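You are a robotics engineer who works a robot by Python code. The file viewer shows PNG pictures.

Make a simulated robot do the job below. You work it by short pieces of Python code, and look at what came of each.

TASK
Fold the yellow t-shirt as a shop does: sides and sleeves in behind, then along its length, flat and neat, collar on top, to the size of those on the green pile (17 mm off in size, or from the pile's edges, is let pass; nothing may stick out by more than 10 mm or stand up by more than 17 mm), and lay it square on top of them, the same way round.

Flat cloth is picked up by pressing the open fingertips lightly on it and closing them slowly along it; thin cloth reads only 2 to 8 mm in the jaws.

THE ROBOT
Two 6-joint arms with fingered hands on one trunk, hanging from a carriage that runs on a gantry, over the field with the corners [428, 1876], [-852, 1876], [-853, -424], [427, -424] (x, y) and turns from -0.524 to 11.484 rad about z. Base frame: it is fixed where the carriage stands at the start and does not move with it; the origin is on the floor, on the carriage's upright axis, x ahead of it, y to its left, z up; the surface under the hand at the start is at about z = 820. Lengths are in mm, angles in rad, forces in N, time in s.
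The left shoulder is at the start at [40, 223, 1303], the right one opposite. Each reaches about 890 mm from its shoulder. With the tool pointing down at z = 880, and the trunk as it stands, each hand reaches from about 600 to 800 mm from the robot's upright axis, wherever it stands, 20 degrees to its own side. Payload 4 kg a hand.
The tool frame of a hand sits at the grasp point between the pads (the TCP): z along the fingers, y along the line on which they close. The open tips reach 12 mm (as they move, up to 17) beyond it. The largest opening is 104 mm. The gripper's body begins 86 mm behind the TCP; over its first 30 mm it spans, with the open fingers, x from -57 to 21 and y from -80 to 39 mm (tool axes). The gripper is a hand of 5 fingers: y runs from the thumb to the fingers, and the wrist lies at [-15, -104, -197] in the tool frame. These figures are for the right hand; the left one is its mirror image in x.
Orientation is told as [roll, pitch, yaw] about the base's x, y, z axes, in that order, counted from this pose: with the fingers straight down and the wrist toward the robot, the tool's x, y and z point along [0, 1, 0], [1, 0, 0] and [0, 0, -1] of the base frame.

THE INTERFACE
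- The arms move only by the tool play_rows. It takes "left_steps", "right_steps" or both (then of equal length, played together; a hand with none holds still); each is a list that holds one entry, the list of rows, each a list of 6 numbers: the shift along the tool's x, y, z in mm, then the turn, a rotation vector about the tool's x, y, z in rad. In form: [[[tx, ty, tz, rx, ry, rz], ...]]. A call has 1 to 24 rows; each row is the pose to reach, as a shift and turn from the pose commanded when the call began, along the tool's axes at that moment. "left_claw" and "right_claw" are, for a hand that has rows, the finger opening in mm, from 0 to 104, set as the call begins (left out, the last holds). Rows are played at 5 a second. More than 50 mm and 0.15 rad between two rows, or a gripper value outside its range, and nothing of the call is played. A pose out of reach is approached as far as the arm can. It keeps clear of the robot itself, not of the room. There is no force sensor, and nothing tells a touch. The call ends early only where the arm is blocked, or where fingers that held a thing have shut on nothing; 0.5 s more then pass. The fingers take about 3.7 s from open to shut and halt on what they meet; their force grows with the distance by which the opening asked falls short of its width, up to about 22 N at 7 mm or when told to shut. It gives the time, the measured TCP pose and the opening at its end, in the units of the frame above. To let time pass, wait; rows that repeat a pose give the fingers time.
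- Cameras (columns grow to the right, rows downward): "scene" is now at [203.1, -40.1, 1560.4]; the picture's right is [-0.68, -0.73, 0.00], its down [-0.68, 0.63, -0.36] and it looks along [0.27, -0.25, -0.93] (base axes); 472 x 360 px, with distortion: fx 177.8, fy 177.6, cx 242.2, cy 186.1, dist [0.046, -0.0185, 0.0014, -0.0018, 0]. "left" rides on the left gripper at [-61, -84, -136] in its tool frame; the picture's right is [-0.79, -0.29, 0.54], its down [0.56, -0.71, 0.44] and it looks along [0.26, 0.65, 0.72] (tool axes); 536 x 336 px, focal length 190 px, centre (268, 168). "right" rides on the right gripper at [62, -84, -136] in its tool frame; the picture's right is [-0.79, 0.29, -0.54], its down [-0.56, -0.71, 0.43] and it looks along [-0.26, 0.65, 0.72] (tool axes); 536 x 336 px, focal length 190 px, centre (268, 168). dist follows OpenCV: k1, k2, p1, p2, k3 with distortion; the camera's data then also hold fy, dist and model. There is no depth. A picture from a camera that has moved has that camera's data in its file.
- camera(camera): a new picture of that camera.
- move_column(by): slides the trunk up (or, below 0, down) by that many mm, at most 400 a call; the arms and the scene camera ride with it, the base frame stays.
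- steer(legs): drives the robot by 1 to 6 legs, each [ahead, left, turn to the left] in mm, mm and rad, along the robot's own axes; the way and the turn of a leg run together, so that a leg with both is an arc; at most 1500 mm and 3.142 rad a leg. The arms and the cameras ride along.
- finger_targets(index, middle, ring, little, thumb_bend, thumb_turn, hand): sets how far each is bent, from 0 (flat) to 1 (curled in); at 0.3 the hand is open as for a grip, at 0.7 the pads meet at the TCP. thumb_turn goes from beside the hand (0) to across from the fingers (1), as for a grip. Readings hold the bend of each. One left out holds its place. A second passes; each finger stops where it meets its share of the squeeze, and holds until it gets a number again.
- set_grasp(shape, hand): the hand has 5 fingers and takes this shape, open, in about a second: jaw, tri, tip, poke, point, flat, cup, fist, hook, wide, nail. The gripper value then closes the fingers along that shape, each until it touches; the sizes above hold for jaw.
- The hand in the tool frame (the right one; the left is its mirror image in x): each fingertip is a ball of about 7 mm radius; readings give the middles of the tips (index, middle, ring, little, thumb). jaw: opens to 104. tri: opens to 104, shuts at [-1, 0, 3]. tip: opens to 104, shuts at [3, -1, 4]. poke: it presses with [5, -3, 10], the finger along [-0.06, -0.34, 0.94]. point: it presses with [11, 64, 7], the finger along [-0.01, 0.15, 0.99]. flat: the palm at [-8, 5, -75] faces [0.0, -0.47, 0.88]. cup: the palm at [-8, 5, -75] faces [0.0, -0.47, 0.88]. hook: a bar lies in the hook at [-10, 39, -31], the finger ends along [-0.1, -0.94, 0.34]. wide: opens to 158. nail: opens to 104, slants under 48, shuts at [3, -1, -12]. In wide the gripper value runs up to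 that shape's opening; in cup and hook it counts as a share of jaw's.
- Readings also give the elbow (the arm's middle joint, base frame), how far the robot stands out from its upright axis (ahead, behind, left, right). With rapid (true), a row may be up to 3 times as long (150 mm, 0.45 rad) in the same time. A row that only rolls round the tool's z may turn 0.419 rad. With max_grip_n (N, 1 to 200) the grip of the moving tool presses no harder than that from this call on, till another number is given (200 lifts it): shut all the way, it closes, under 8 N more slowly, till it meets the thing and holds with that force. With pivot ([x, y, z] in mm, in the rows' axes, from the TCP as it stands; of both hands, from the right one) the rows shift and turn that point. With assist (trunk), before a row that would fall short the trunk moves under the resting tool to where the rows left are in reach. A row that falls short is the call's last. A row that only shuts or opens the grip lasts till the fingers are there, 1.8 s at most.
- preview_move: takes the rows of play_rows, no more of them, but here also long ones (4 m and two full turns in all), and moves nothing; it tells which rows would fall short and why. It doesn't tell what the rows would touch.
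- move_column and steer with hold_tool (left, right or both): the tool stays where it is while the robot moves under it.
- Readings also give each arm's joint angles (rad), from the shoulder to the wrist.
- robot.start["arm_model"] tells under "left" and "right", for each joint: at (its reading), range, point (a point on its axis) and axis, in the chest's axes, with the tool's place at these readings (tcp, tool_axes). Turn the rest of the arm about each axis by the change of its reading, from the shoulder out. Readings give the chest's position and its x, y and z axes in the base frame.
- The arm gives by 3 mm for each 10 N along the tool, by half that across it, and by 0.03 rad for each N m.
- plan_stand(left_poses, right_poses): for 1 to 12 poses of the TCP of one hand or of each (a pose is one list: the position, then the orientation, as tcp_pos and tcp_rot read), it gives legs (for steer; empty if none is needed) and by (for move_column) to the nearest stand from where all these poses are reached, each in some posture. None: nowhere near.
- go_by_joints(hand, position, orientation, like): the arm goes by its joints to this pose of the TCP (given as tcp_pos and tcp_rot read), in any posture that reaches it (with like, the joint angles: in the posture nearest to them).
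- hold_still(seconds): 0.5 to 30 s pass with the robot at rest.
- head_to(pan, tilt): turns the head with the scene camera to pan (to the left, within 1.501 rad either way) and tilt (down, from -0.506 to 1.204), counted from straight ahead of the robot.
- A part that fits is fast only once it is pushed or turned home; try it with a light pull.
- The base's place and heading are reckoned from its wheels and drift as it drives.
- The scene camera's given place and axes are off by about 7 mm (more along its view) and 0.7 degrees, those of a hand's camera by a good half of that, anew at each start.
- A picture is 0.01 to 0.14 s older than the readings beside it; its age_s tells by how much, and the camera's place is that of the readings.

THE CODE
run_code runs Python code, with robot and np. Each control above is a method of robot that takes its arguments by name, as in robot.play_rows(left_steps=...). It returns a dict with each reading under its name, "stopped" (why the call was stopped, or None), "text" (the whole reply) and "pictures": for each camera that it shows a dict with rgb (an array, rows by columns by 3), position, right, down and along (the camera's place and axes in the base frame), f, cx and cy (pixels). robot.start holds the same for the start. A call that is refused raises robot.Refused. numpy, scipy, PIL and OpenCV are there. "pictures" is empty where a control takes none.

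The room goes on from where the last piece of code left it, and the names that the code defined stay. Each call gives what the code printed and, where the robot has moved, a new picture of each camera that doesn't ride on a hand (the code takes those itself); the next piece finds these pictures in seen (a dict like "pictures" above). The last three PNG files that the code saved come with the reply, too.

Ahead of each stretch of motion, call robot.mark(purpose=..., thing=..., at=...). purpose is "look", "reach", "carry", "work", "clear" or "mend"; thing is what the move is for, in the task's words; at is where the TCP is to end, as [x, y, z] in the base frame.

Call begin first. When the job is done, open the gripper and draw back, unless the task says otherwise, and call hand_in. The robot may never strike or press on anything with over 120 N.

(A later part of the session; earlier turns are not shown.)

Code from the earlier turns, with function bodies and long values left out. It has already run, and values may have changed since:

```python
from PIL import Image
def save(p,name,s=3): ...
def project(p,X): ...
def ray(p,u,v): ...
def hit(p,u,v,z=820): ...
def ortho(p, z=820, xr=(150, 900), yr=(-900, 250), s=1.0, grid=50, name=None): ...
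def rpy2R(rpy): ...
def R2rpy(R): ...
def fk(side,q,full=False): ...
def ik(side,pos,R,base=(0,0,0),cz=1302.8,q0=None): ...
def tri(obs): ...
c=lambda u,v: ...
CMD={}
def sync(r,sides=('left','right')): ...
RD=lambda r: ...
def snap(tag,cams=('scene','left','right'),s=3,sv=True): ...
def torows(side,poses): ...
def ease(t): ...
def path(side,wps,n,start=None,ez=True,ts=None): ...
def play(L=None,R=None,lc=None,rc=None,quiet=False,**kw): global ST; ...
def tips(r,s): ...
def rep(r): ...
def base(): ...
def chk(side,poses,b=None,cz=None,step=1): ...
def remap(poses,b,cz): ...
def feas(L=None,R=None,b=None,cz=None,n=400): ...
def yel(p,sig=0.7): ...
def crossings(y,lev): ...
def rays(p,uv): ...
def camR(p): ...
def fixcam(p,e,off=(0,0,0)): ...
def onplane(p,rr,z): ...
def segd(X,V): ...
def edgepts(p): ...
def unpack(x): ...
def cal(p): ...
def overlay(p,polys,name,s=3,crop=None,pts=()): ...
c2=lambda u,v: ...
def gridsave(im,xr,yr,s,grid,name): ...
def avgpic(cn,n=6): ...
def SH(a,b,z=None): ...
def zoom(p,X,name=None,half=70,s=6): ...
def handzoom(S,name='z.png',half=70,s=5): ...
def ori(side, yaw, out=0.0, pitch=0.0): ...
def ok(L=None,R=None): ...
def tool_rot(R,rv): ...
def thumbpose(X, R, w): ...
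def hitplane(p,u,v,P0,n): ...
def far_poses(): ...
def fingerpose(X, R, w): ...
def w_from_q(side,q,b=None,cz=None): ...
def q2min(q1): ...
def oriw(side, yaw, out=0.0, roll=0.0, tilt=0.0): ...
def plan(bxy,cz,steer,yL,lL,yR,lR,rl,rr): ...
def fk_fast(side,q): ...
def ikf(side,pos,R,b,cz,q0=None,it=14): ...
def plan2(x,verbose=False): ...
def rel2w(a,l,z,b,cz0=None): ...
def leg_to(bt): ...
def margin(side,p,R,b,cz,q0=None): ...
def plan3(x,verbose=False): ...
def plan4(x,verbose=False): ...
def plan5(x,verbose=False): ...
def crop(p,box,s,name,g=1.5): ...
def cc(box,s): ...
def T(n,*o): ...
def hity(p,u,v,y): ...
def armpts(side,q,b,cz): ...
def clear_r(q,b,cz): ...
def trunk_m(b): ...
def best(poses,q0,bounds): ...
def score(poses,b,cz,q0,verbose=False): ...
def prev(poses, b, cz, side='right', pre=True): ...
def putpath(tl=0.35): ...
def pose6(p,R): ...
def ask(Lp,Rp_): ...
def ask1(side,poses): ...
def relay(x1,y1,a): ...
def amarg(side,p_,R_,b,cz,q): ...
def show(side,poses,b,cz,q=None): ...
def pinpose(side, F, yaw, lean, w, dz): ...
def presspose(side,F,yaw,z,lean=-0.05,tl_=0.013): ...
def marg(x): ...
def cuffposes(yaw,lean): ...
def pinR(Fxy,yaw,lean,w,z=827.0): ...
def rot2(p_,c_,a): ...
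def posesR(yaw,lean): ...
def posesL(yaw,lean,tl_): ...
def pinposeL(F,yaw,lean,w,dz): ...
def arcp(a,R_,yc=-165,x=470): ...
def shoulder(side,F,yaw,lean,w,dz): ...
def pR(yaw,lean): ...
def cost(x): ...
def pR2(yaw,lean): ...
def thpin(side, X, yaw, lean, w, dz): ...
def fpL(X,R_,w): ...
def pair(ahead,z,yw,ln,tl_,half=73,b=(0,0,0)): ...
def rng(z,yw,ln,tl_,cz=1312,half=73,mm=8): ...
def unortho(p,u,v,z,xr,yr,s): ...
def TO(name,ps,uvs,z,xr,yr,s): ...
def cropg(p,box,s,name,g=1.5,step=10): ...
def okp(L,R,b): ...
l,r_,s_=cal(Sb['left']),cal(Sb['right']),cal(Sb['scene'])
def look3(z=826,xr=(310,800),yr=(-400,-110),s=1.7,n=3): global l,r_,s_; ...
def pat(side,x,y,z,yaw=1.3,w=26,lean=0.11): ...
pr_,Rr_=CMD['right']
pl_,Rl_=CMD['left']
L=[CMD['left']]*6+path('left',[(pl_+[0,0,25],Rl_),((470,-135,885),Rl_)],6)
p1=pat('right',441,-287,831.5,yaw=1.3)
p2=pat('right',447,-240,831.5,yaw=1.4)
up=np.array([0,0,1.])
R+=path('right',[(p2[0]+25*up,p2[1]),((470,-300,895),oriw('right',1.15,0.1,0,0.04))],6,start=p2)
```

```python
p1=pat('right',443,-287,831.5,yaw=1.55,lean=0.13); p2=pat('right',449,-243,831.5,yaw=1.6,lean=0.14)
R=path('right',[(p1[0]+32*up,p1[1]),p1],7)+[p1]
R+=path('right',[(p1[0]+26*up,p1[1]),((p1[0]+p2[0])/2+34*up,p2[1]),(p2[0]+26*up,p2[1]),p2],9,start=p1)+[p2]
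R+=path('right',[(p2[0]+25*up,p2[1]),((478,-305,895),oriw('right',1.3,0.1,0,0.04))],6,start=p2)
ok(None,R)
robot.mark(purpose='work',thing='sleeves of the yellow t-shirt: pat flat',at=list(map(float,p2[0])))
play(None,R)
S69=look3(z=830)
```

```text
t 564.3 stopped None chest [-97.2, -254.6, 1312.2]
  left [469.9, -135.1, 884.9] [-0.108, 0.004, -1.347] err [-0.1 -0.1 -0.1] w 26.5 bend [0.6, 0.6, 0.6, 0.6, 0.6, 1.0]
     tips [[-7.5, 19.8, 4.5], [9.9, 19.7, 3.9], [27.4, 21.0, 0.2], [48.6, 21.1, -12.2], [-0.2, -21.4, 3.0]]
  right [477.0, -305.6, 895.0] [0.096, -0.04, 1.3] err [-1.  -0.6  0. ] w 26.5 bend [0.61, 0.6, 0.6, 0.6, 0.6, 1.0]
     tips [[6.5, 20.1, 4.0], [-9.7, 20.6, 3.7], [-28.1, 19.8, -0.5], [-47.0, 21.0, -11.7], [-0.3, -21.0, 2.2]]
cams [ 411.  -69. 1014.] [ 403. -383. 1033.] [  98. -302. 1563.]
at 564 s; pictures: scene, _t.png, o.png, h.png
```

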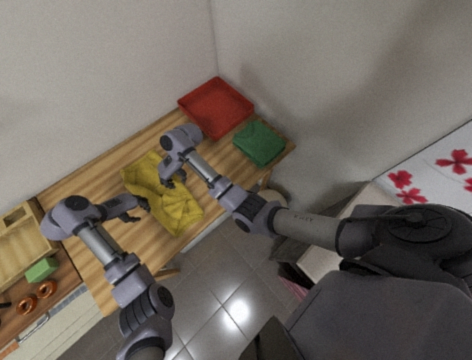

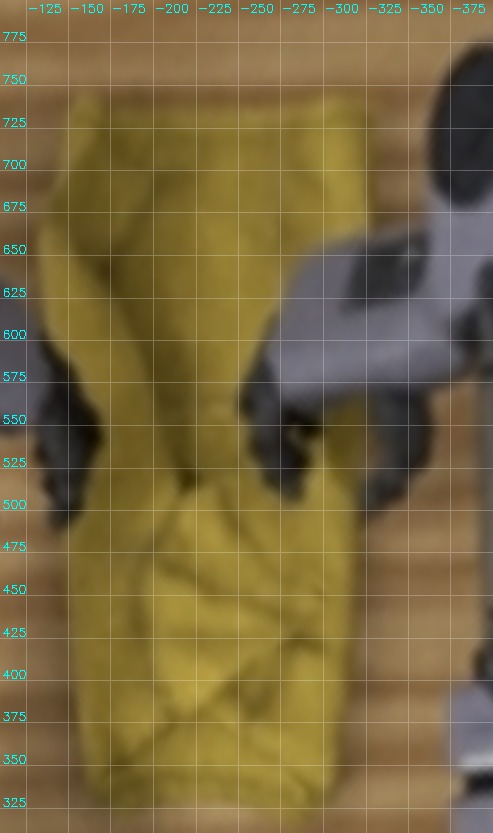

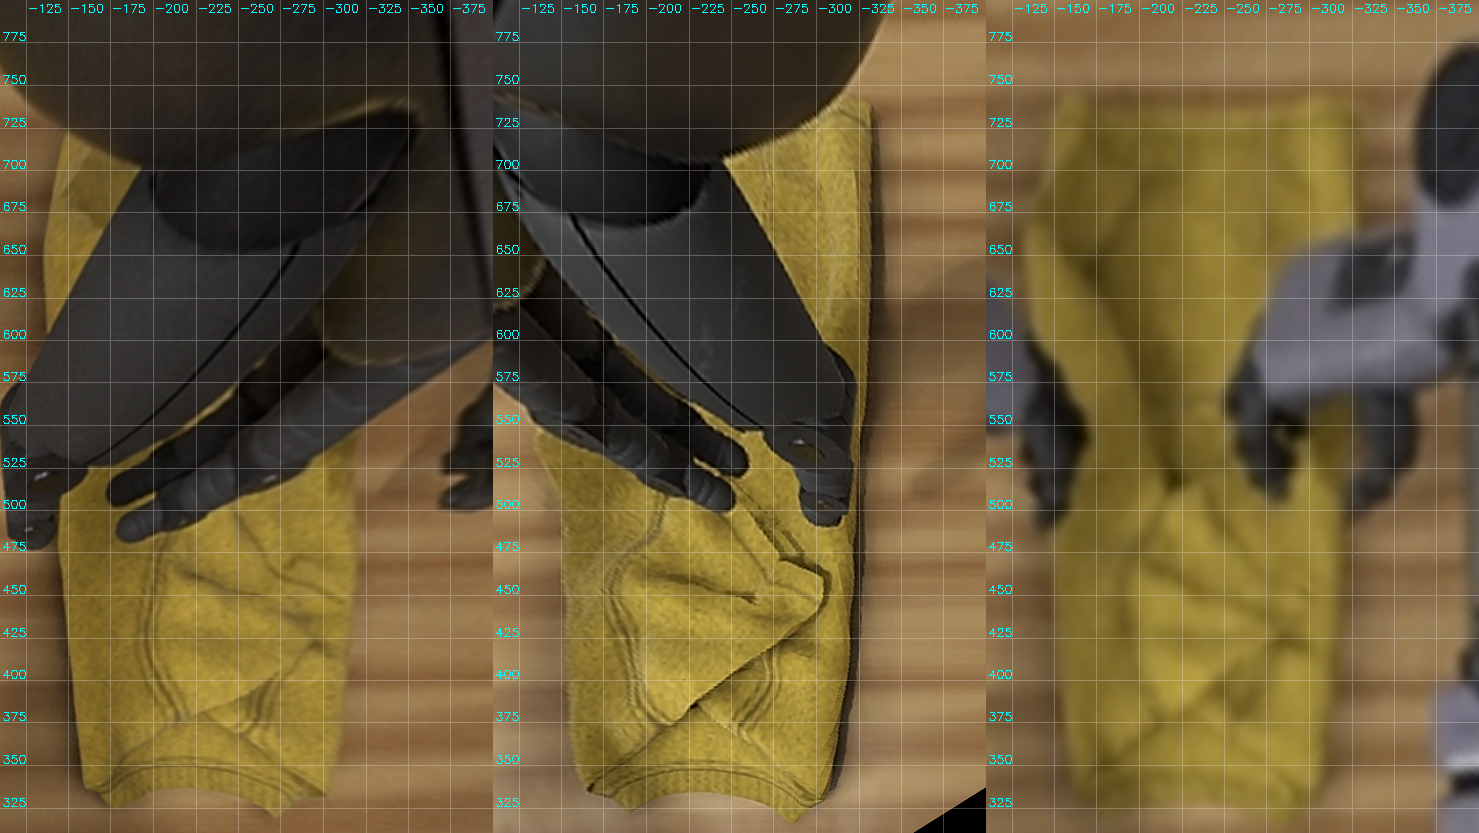

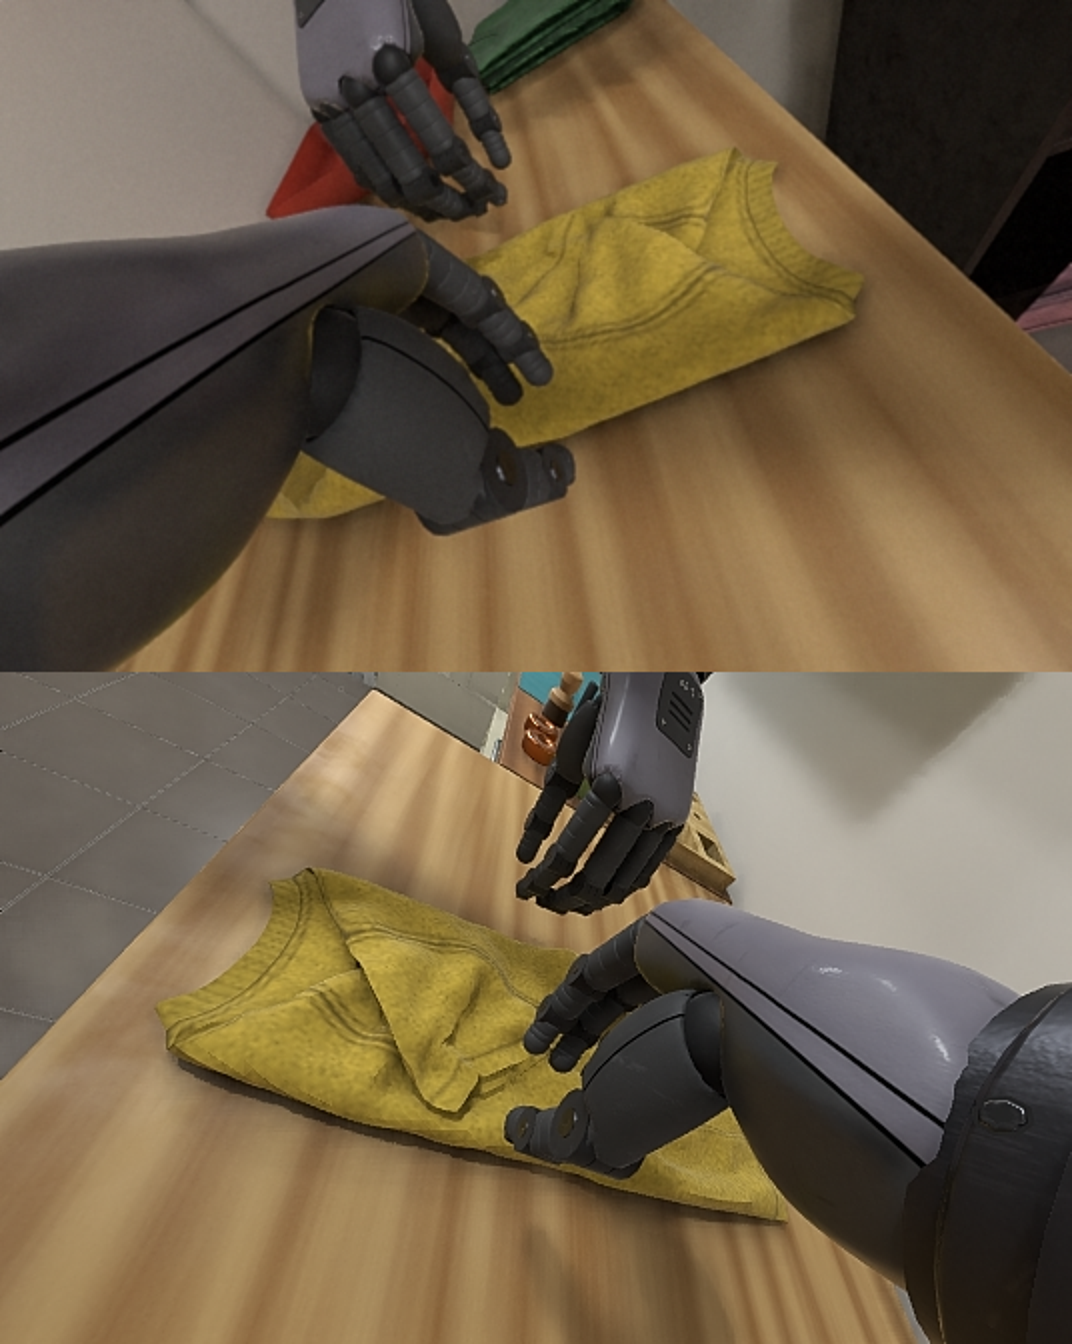

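```python
robot.mark(purpose='reach',thing='hem of the yellow t-shirt',at=[725,-185,890])
r=robot.steer(legs=[leg_to((52,-242,0))]); ST=r; sync(r); print(base())
L=path('left',[((722,-178,892),oriw('left',-0.45,0.1,0,-0.02))],12)
R=path('right',[((722,-303,892),oriw('right',0.45,0.1,0,-0.02))],12)
ok(L,R); play(L,R,lc=40,rc=40)
S70=look3(z=824,xr=(480,790),yr=(-370,-100),s=1.9)
```

```text
(47.2, -241.2, 0.0)
t 568.9 stopped None chest [51.9, -241.5, 1312.2]
  left [722.6, -177.7, 892.4] [-0.099, 0.019, -0.45] err [0.6 0.3 0.4] w 38.2 bend [0.55, 0.55, 0.55, 0.54, 0.57, 1.0]
     tips [[-7.8, 26.9, 4.1], [9.5, 26.4, 4.1], [28.0, 27.1, 0.5], [49.1, 27.7, -12.3], [-0.6, -28.6, 3.2]]
  right [722.9, -303.0, 892.3] [0.103, 0.021, 0.449] err [0.9 0.  0.3] w 39.4 bend [0.55, 0.54, 0.55, 0.55, 0.55, 1.0]
     tips [[8.3, 26.7, 3.9], [-10.5, 27.0, 4.4], [-28.6, 27.1, 0.1], [-48.8, 26.8, -11.8], [-0.5, -27.8, 3.5]]
cams [ 636. -184. 1023.] [ 625. -296. 1037.] [ 247. -288. 1563.]
at 569 s; pictures: scene, _t.png, o.png, h.png
```

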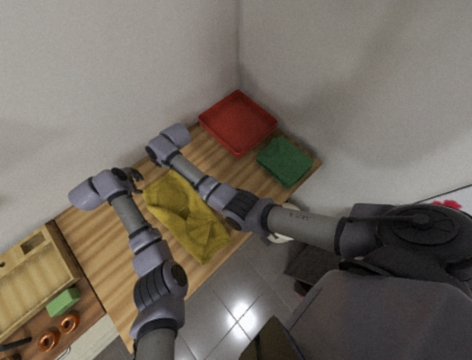

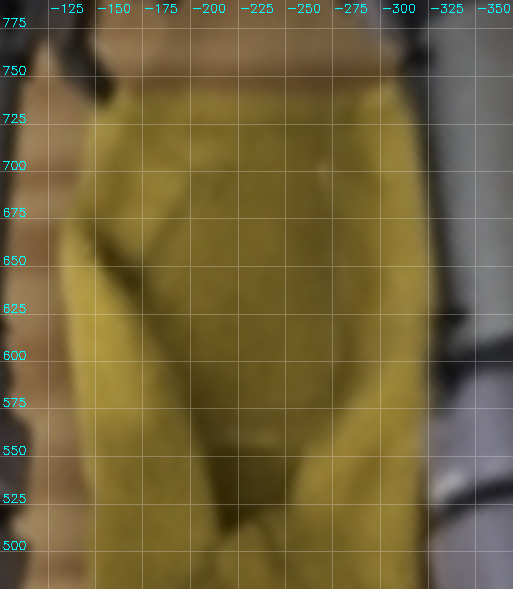

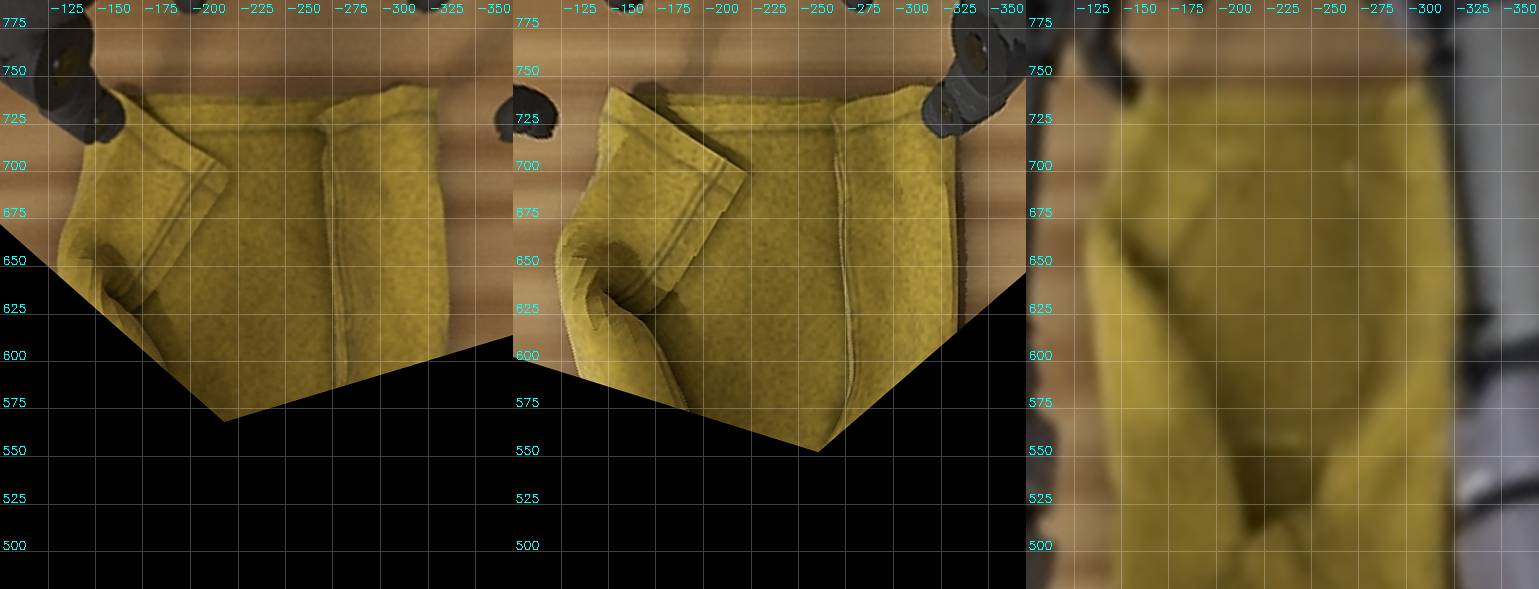

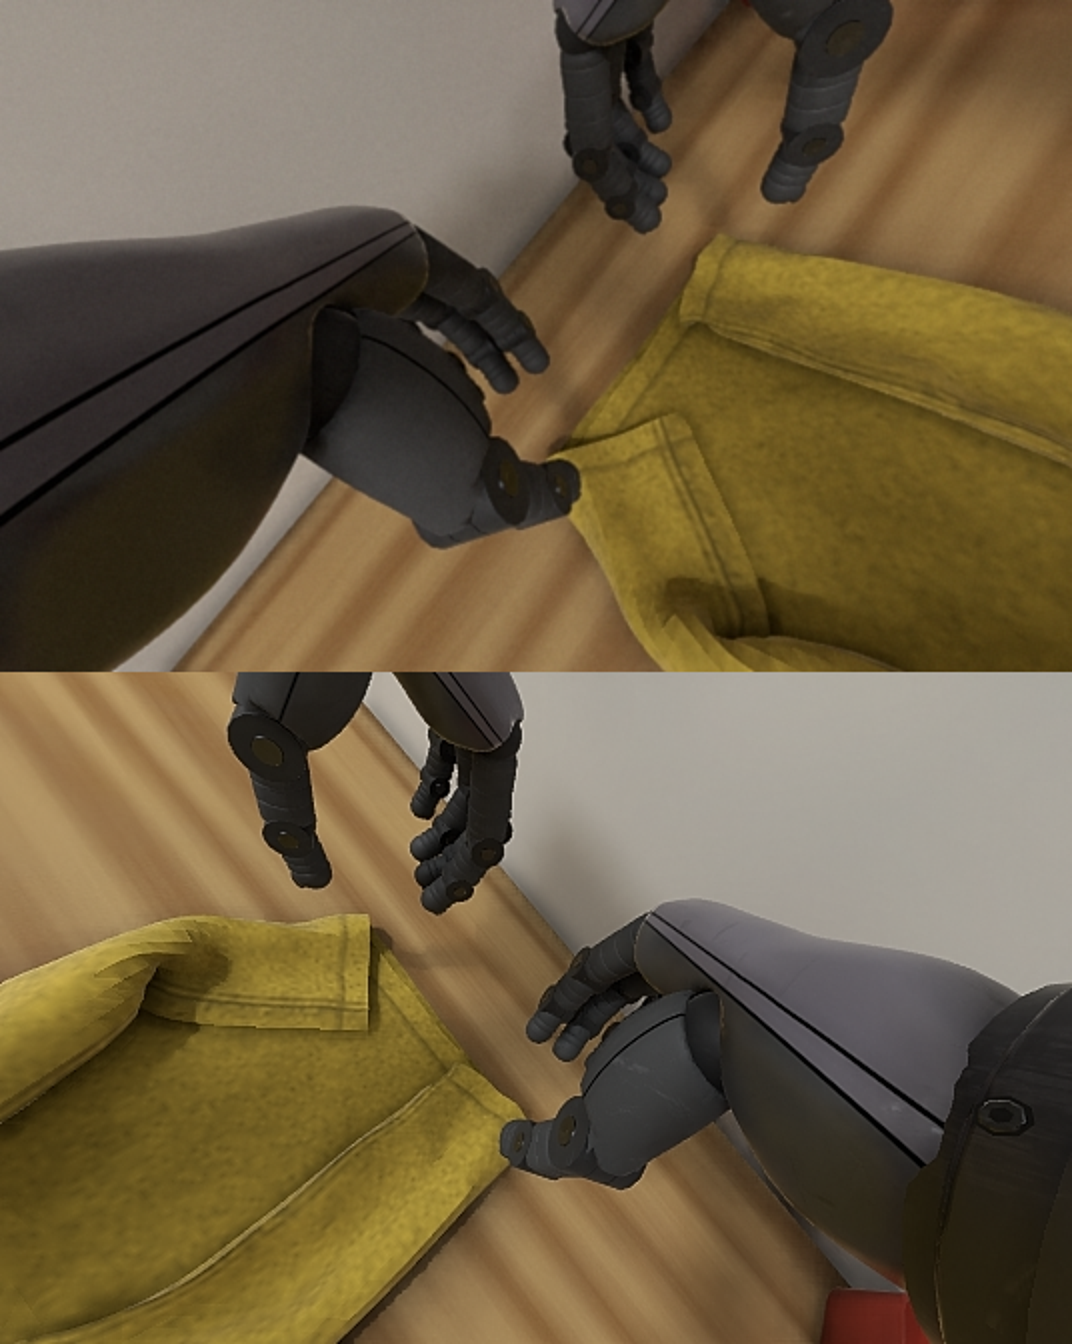

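```python
T('flap corner',(l,335,206),(r_,184,179))
XL=np.array([687,-186,831.0]); XR=np.array([708,-307,828.5])
def LP(w): return thpin('left',XL,-0.6,0.07,w,0.9)
def RP(w): return thpin('right',XR,0.48,0.07,w,3.8)
pl,pr=LP(40),RP(40)
L=path('left',[(pl[0]+20*up,pl[1]),pl],9); R=path('right',[(pr[0]+20*up,pr[1]),pr],9)
CL=[LP(max(40-5.3*k,2)) for k in range(1,10)]; CR=[RP(max(40-5.3*k,2)) for k in range(1,10)]
print(np.round(pl[0]),np.round(pr[0]),feas(L+CL,R+CR))
```

```text
flap corner [ 704.3 -220.5  813.9] [[1.3, 1.0], [1.2, -0.7]]
[ 710. -201.  834.] [ 733. -294.  830.] every row is in reach
at 569 s; pictures: scene
```

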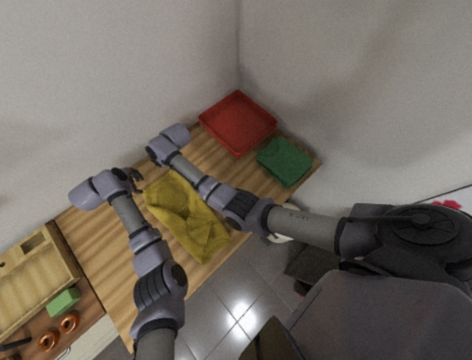

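```python
robot.mark(purpose='reach',thing='hem of the yellow t-shirt',at=list(map(float,pl[0])))
play(L,R); print(np.round(tips(ST,'left'),1)); print(np.round(tips(ST,'right'),1))
Sa={c:avgpic(c,3) for c in ('left','right')}
Image.fromarray(np.vstack([Sa['left']['rgb'],Sa['right']['rgb']])).resize((1072,1344),Image.BICUBIC).save('h.png')
```

```text
t 571.8 stopped None chest [52.3, -241.6, 1312.3]
  left [709.5, -201.5, 834.7] [-0.072, -0.002, -0.599] err [-0.3 -0.1  0.8] w 39.8 bend [0.55, 0.55, 0.55, 0.54, 0.55, 1.0]
     tips [[-7.8, 26.9, 4.1], [9.5, 26.4, 4.1], [28.0, 27.1, 0.5], [49.1, 27.7, -12.3], [-0.6, -28.6, 3.2]]
  right [734.5, -293.8, 833.1] [0.068, 0.052, 0.48] err [1.9 0.6 3.1] w 40.2 bend [0.55, 0.56, 0.55, 0.55, 0.54, 1.0]
     tips [[8.3, 26.7, 3.9], [-10.1, 25.4, 3.3], [-28.6, 27.1, 0.1], [-48.8, 26.8, -11.8], [-0.1, -28.5, 3.7]]
[[ 727.2 -223.3  831.2]
 [ 736.5 -208.8  830. ]
 [ 747.6 -193.7  832.2]
 [ 760.5 -175.9  843.5]
 [ 685.4 -186.1  831.5]]
[[ 754.1 -274.   828.4]
 [ 761.4 -290.9  827.8]
 [ 771.6 -306.7  829.7]
 [ 781.5 -325.1  840.2]
 [ 709.  -306.9  830.9]]
at 572 s; pictures: scene, h.png
```

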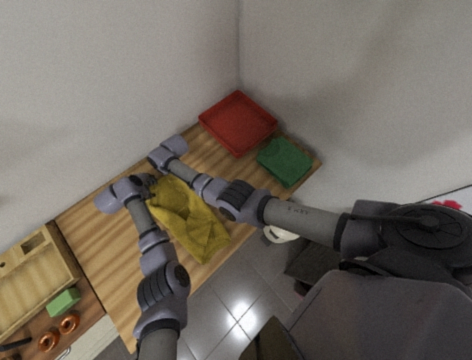

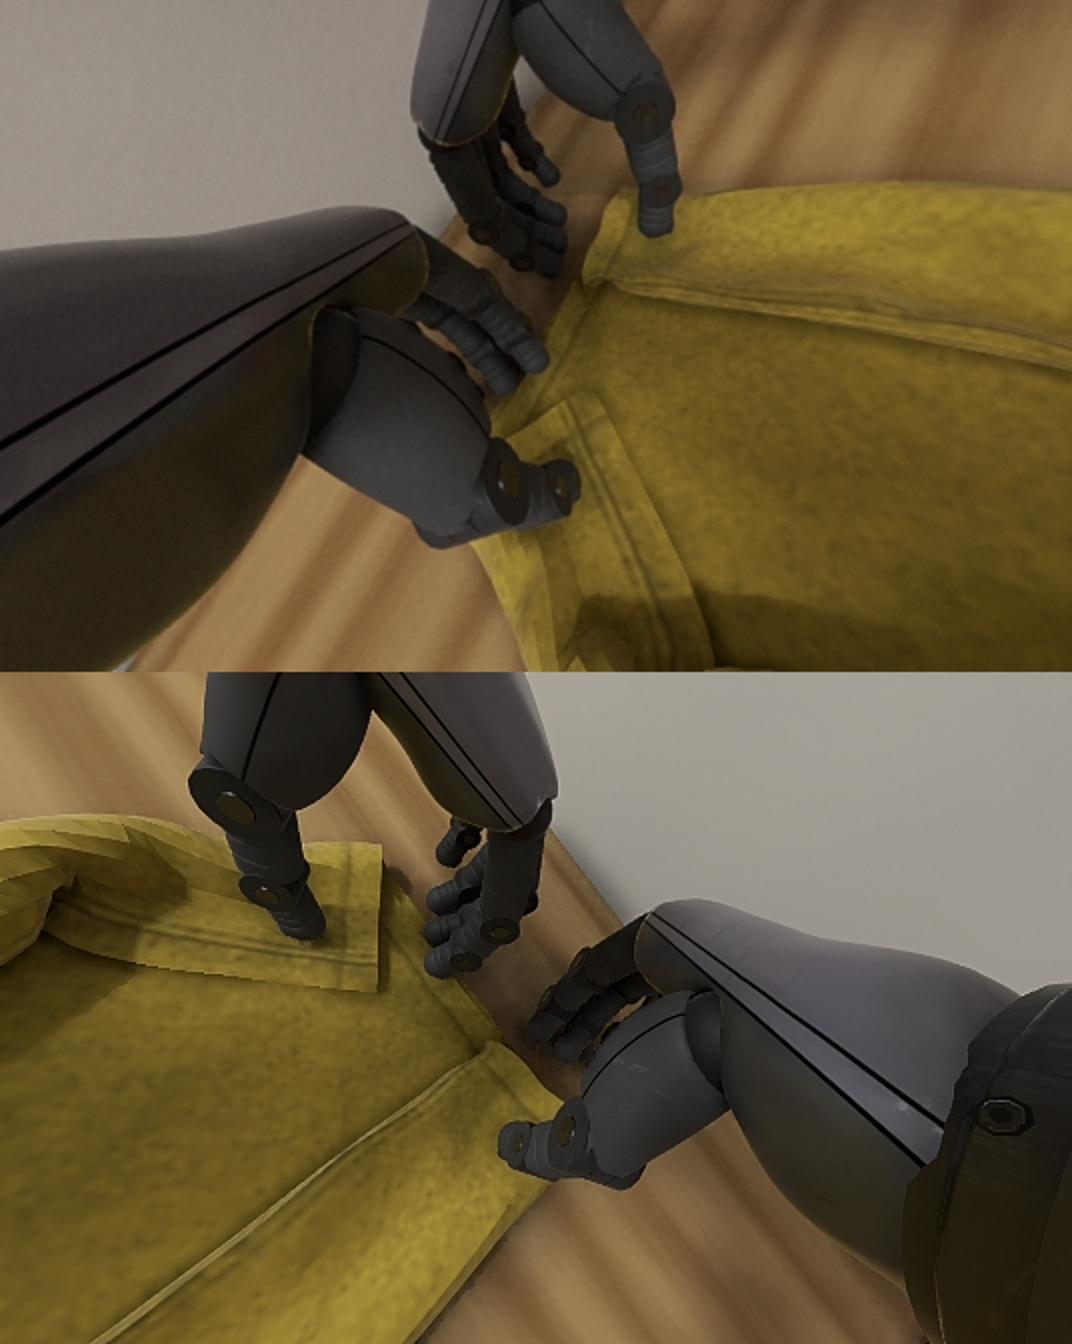

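```python
def LP(w): return thpin('left',XL+[0,0,0.1],-0.6,0.02,w,0.7)
CL=[LP(max(40-5.3*k,2)) for k in range(1,10)]
ok(CL,CR)
robot.mark(purpose='work',thing='hem of the yellow t-shirt: pinch',at=list(map(float,CL[-1][0])))
play(CL,CR,lc=0,rc=0)
Sa={c:avgpic(c,3) for c in ('left','right')}
Image.fromarray(np.vstack([Sa['left']['rgb'],Sa['right']['rgb']])).resize((1072,1344),Image.BICUBIC).save('h.png')
```

```text
t 575.1 stopped None chest [52.3, -241.5, 1312.3]
  left [693.9, -191.5, 834.8] [-0.019, -0.017, -0.599] err [-0.1 -0.8  0.6] w 0.0 bend [0.69, 0.71, 0.72, 0.72, 0.7, 1.0]
     tips [[-6.7, 4.2, 4.0], [9.9, 3.8, 5.8], [26.0, 0.1, 0.3], [42.6, 0.0, -11.9], [0.8, -8.3, 3.1]]
  right [718.7, -302.7, 833.0] [0.068, 0.169, 0.478] err [2.7 0.4 3.1] w 0.0 bend [0.7, 0.71, 0.72, 0.72, 0.7, 1.0]
     tips [[6.3, 2.5, 3.9], [-9.5, 3.5, 4.0], [-25.9, 0.4, 0.3], [-42.8, 0.7, -13.5], [0.4, -11.9, 4.8]]
at 576 s; pictures: scene, h.png
```

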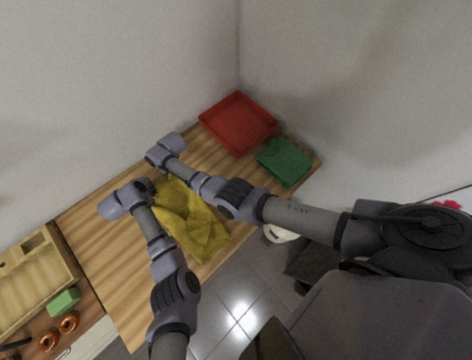

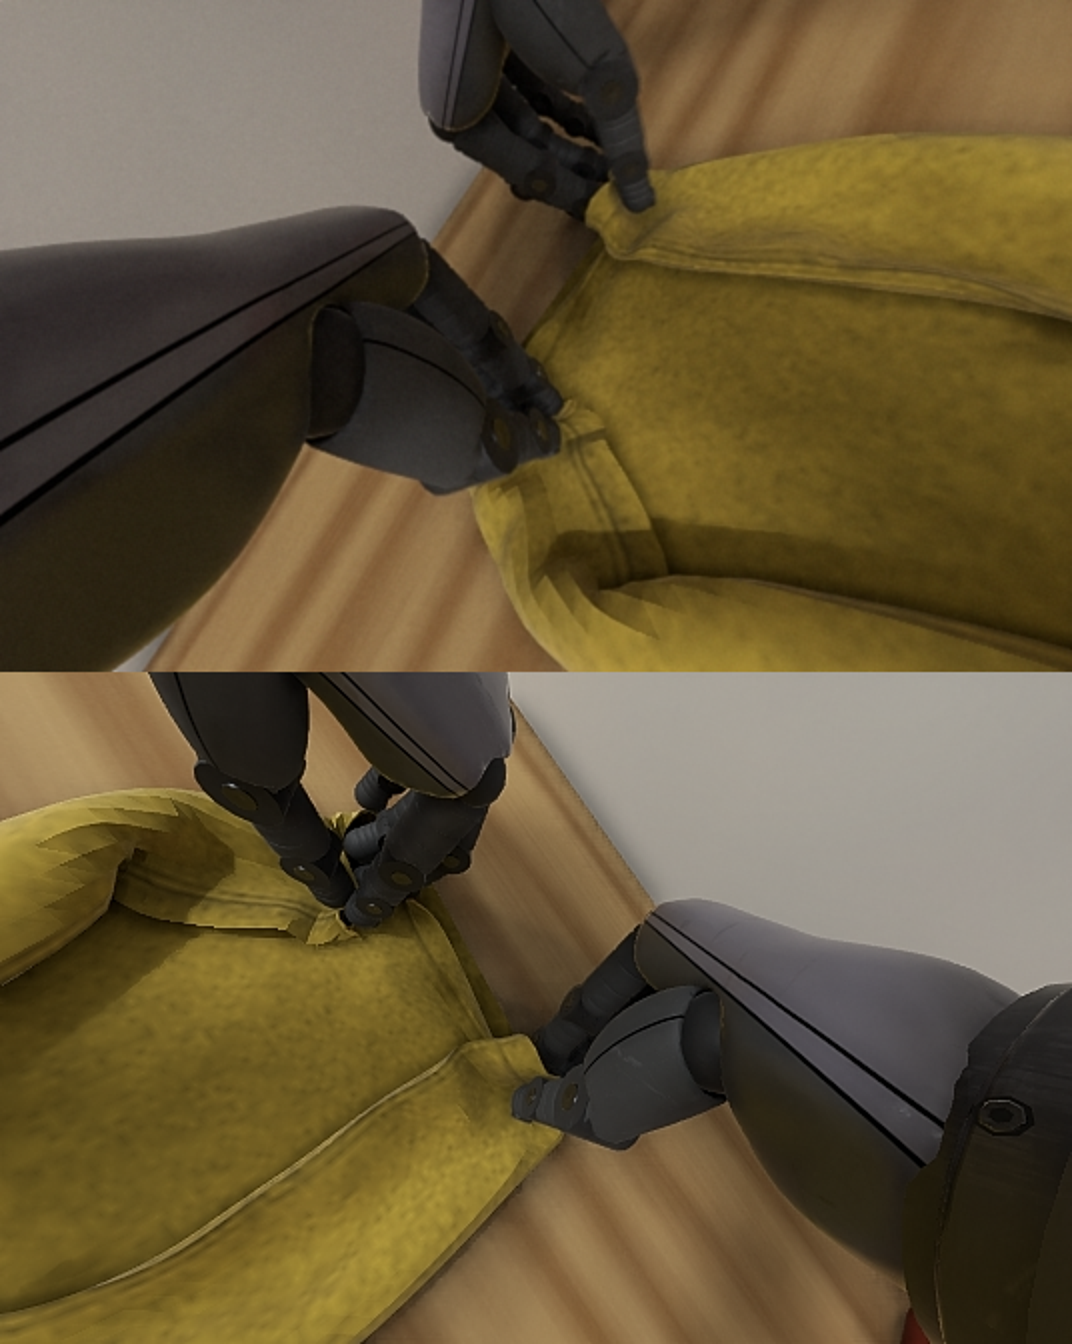

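```python
L=path('left',[((700,-195,850),oriw('left',-0.55,0.08,0,0.0)),((750,-203,852),oriw('left',-0.36,0.2,0,0.0))],13)
R=path('right',[((719,-303,845),oriw('right',0.48,0.08,0,-0.1)),((746,-303,848),oriw('right',0.48,0.1,0,-0.03))],13)
ok(L,R)
robot.mark(purpose='mend',thing='hem of the yellow t-shirt: draw out the slack',at=[750,-203,852])
play(L,R)
S71=look3(z=826,xr=(300,800),yr=(-370,-100),s=1.7)
```

```text
t 578.8 stopped None chest [51.9, -241.5, 1312.2]
  left [749.1, -202.8, 851.9] [-0.201, -0.004, -0.358] err [-0.9  0.2 -0.1] w 0.0 bend [0.7, 0.7, 0.72, 0.72, 0.7, 1.0]
     tips [[-5.6, 2.3, 4.6], [9.9, 3.8, 5.8], [26.0, 0.1, 0.3], [42.6, 0.0, -11.9], [1.8, -7.1, 3.0]]
  right [746.2, -303.4, 847.7] [0.105, 0.03, 0.482] err [ 0.2 -0.4 -0.3] w 0.0 bend [0.68, 0.7, 0.72, 0.72, 0.71, 1.0]
     tips [[6.2, 5.2, 5.2], [-9.8, 5.4, 3.5], [-25.9, 0.4, 0.3], [-42.8, 0.7, -13.5], [-0.6, -7.7, 2.7]]
cams [ 666. -204.  984.] [ 649. -299.  993.] [ 247. -288. 1563.]
at 579 s; pictures: scene, _t.png, o.png, h.png
```

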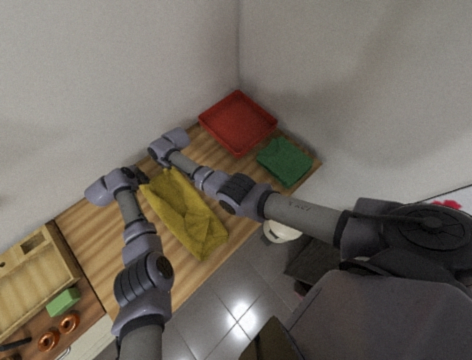

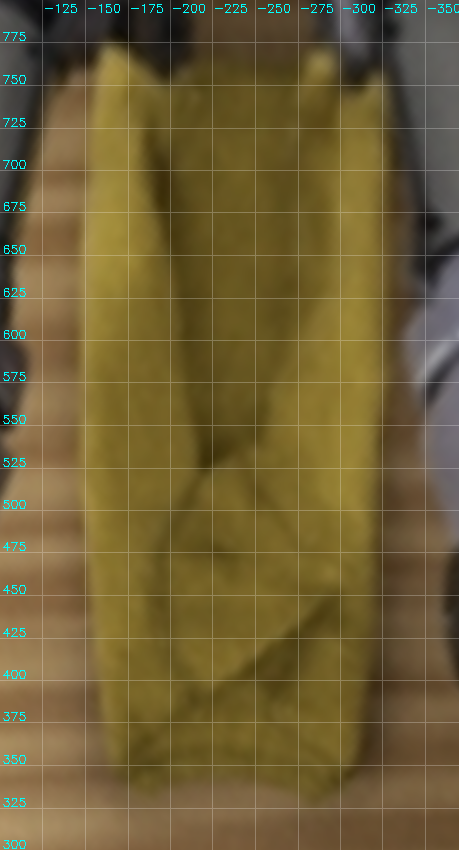

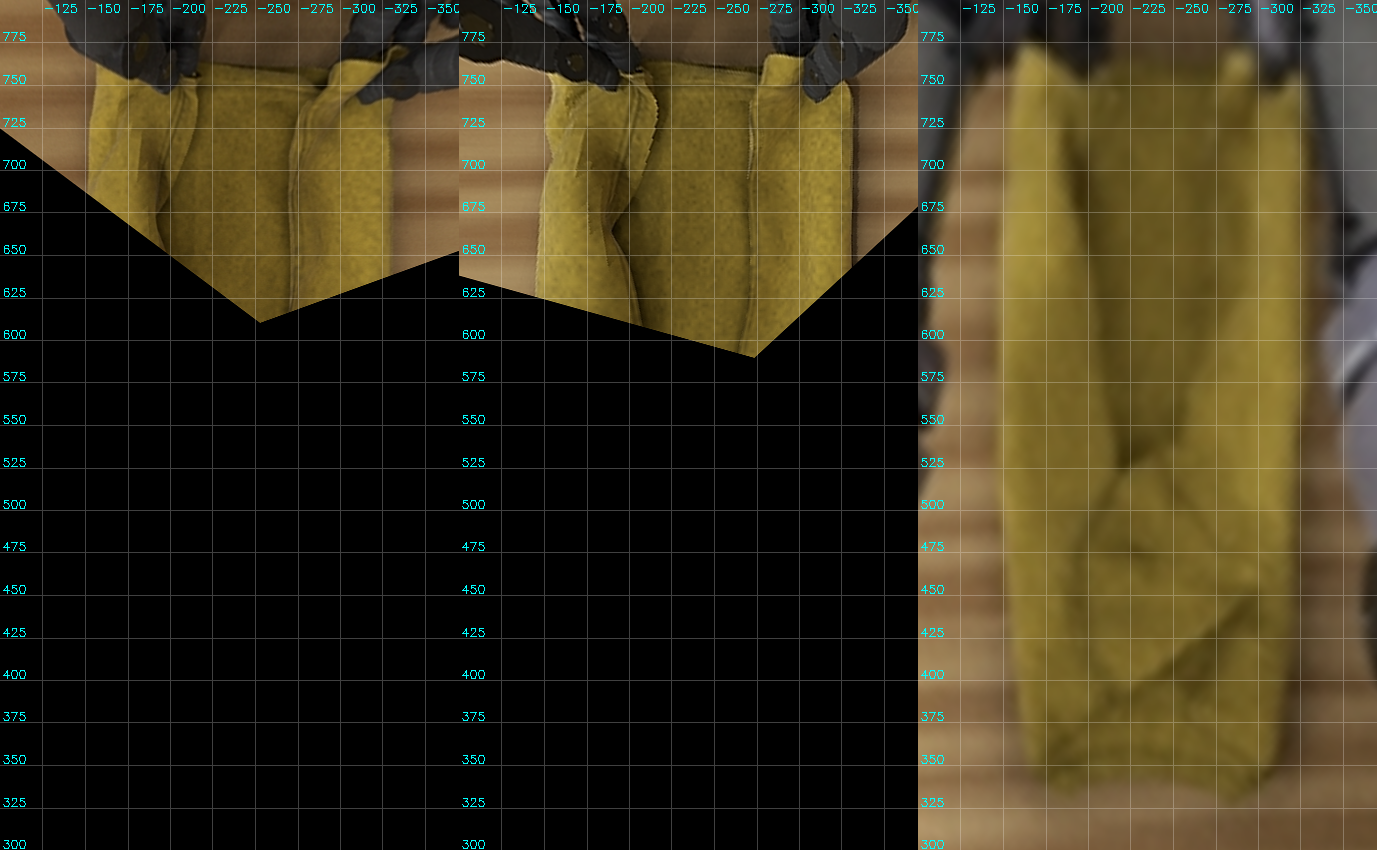

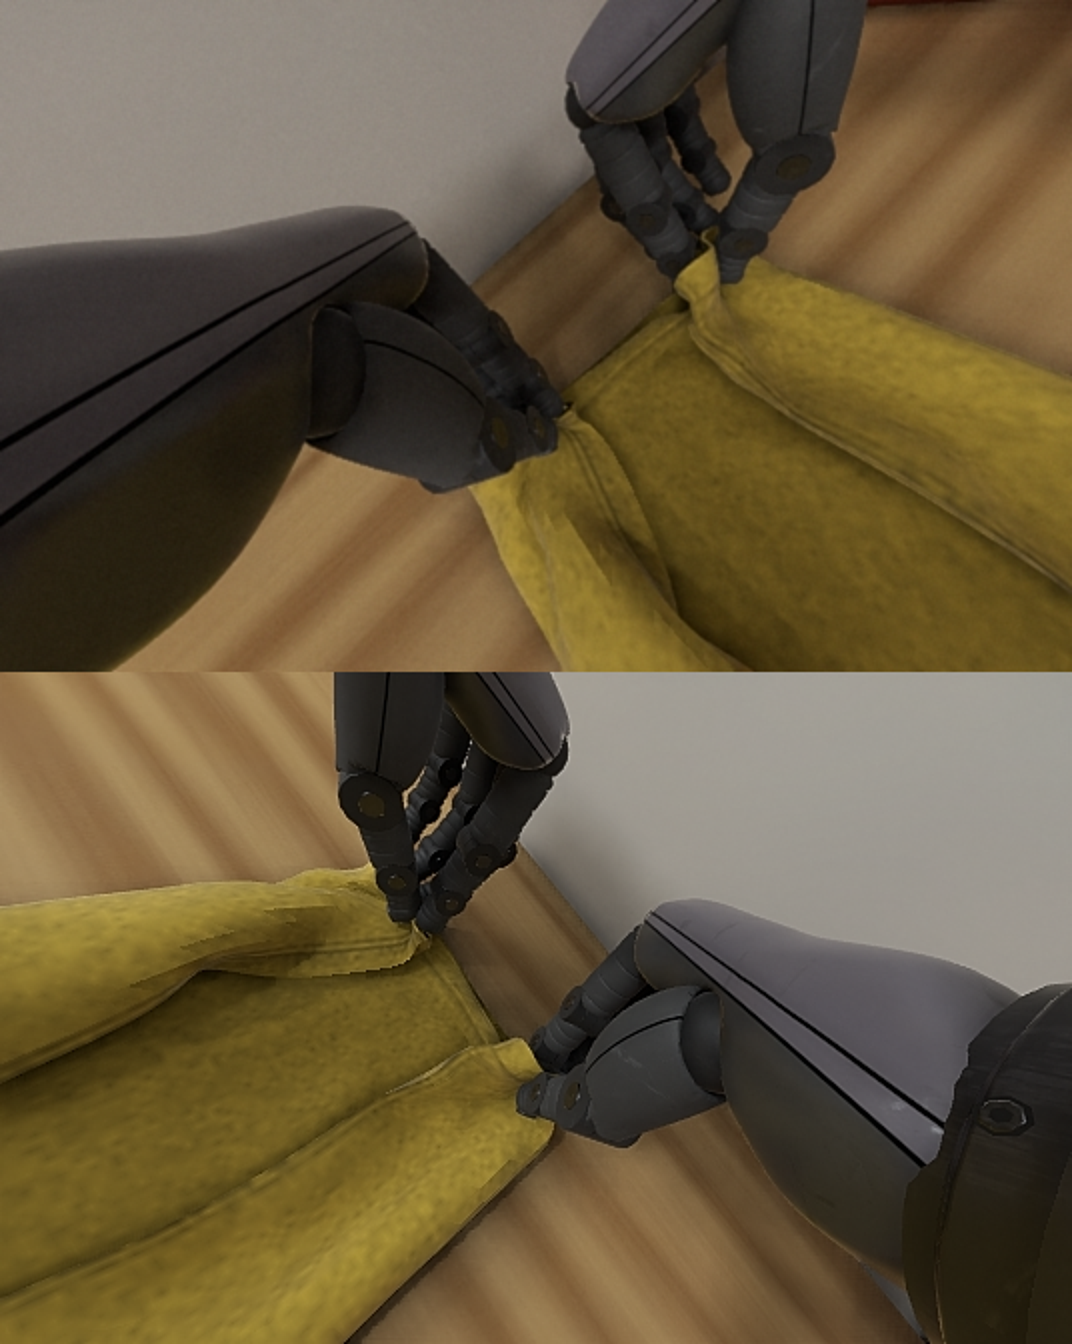

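```python
pl_,Rl_=CMD['left']
L=path('left',[((754,-203,839),oriw('left',-0.36,0.16,0,0.0))],4)
ok(L,None); play(L,None,quiet=True)
XL=np.array([734,-177,828.5])
def LP(w): return thpin('left',XL,-0.45,0.07,w,3.8)
pl=LP(42)
pl_,Rl_=CMD['left']
L=[(pl_+[0.8*k,0,1.0*k],Rl_) for k in range(1,6)]
L+=path('left',[(L[-1][0]+[1,1,14],Rl_),(pl[0]+26*up,pl[1])],6,start=L[-1])
ok(L,None)
robot.mark(purpose='reach',thing='hem of the yellow t-shirt',at=list(map(float,pl[0])))
play(L,None,lc=42)
S72=look3(z=826,xr=(600,810),yr=(-370,-100),s=1.9)
```

```text
t 582.8 stopped None chest [52.1, -241.5, 1312.2]
  left [759.5, -189.7, 855.9] [-0.072, 0.051, -0.447] err [-0.3 -0.4 -0.1] w 41.3 bend [0.54, 0.54, 0.54, 0.54, 0.54, 1.0]
     tips [[-7.9, 28.1, 3.8], [10.1, 28.2, 3.8], [29.1, 27.8, 1.3], [49.2, 29.1, -12.0], [0.5, -28.9, 3.1]]
  right [746.3, -303.1, 847.8] [0.105, 0.03, 0.482] err [ 0.3 -0.1 -0.2] w 0.0 bend [0.68, 0.7, 0.72, 0.72, 0.71, 1.0]
     tips [[6.2, 5.2, 5.2], [-9.8, 5.4, 3.5], [-25.9, 0.4, 0.3], [-42.8, 0.7, -13.5], [-0.6, -7.7, 2.7]]
cams [ 676. -202.  987.] [ 649. -299.  993.] [ 247. -288. 1563.]
at 583 s; pictures: scene, _t.png, o.png, h.png
```

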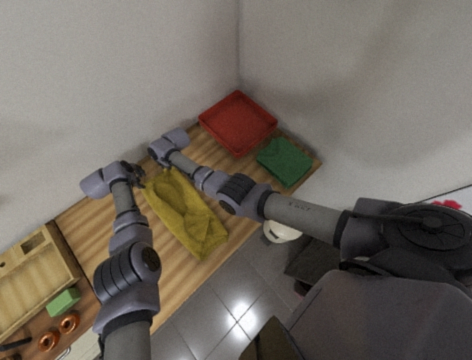

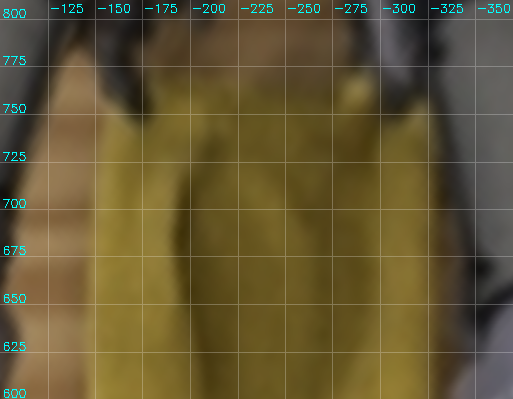

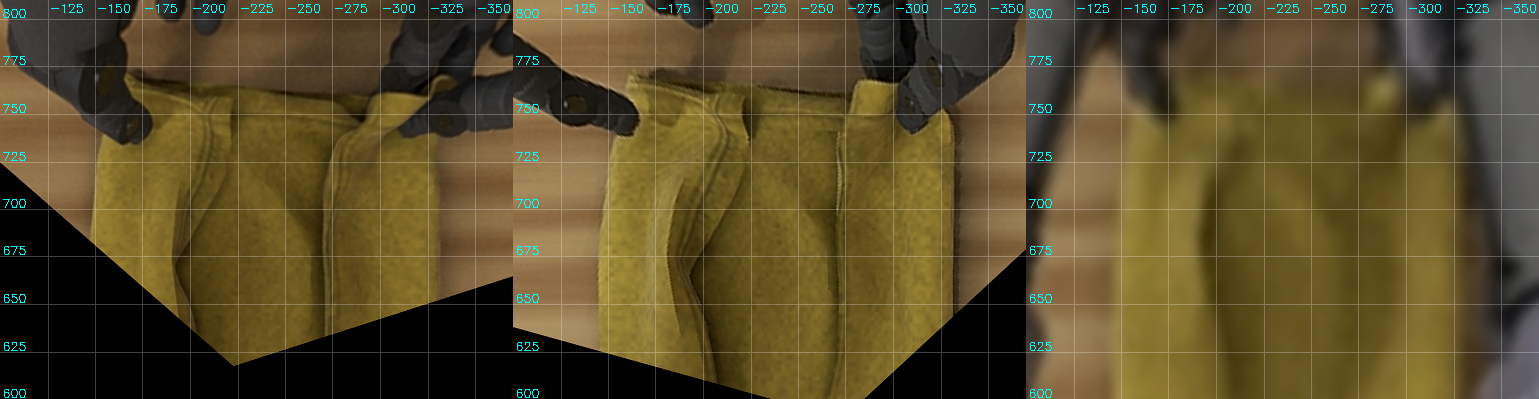

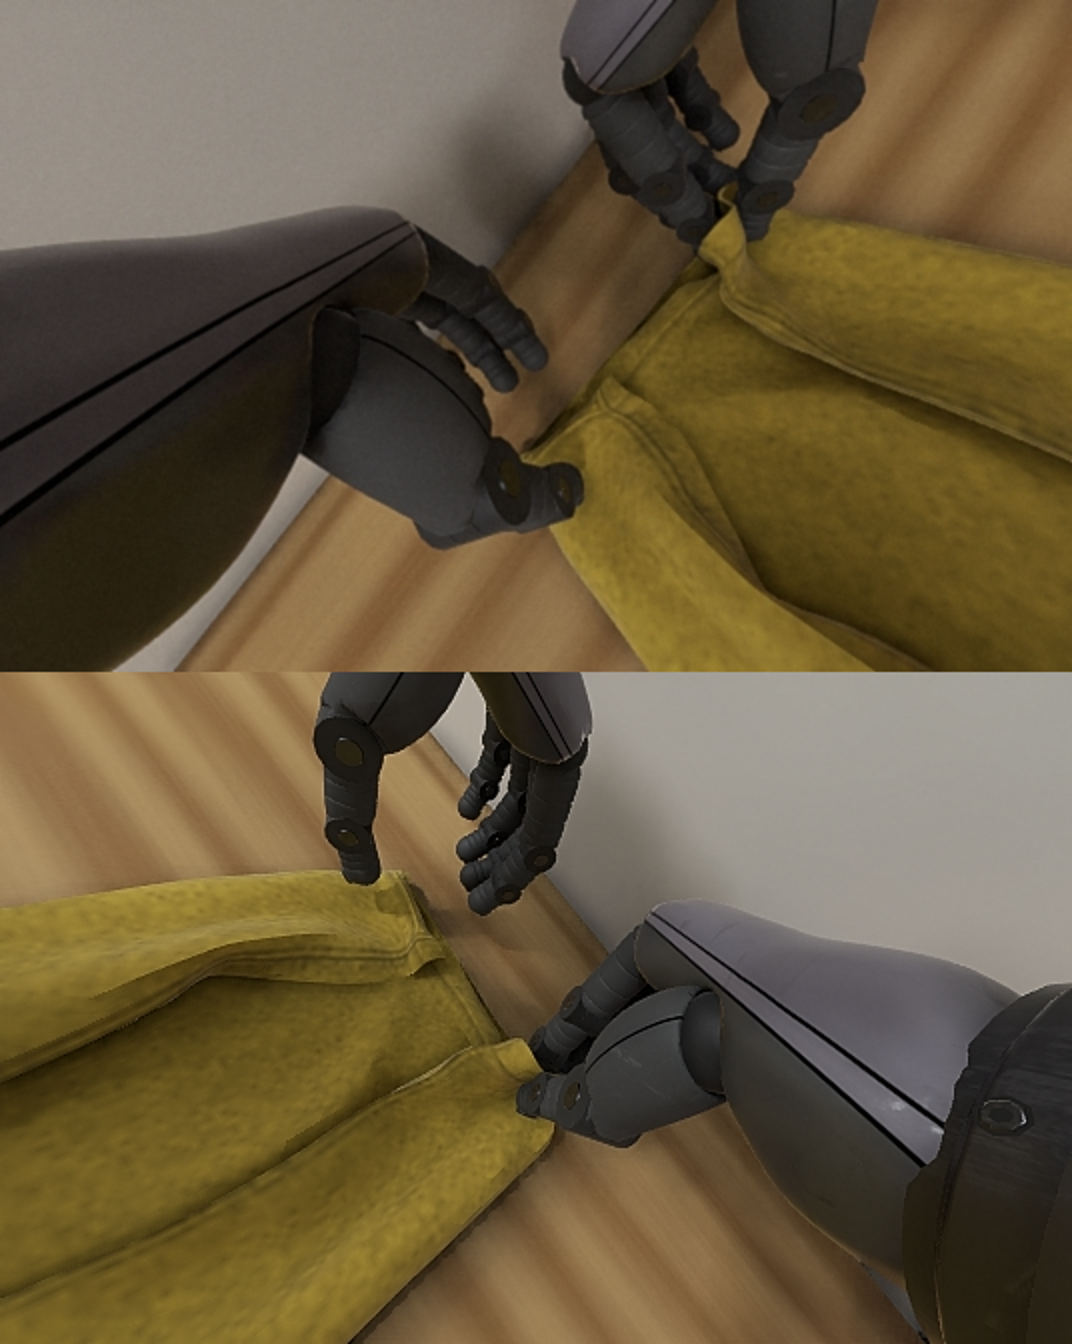

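```python
XL=np.array([734,-181,828.5]); pl=LP(42)
L=path('left',[pl],6); CL=[LP(max(42-5.3*k,2)) for k in range(1,11)]
ok(L+CL,None); play(L,None,quiet=True); print(np.round(tips(ST,'left'),1))
robot.mark(purpose='work',thing='hem of the yellow t-shirt: pinch',at=list(map(float,CL[-1][0])))
play(CL,None,lc=0)
Sa={c:avgpic(c,3) for c in ('left','right')}
Image.fromarray(np.vstack([Sa['left']['rgb'],Sa['right']['rgb']])).resize((1072,1344),Image.BICUBIC).save('h.png')
```

```text
Traceback (most recent call last):
  File "code298", line 3, in <module>
    ok(L+CL,None); play(L,None,quiet=True); print(np.round(tips(ST,'left'),1))
    ~~^^^^^^^^^^^
  File "code20", line 8, in ok
    if 'every row is in reach' not in t: raise Exception(t)
                                         ^^^^^^^^^^^^^^^^^^
Exception: left hand would fall short: row 3, 4, 5, 6, 7, 8, 9, 10, 11, 12, 13, 14, 15, 16 (row 3: the arm is stretched; short by 3.0 mm and 0.0 rad; the last pose is in reach with the trunk moved by -50.0 mm; with assist the robot looks for a place from which the rows are in reach)
at 583 s; pictures: scene
```

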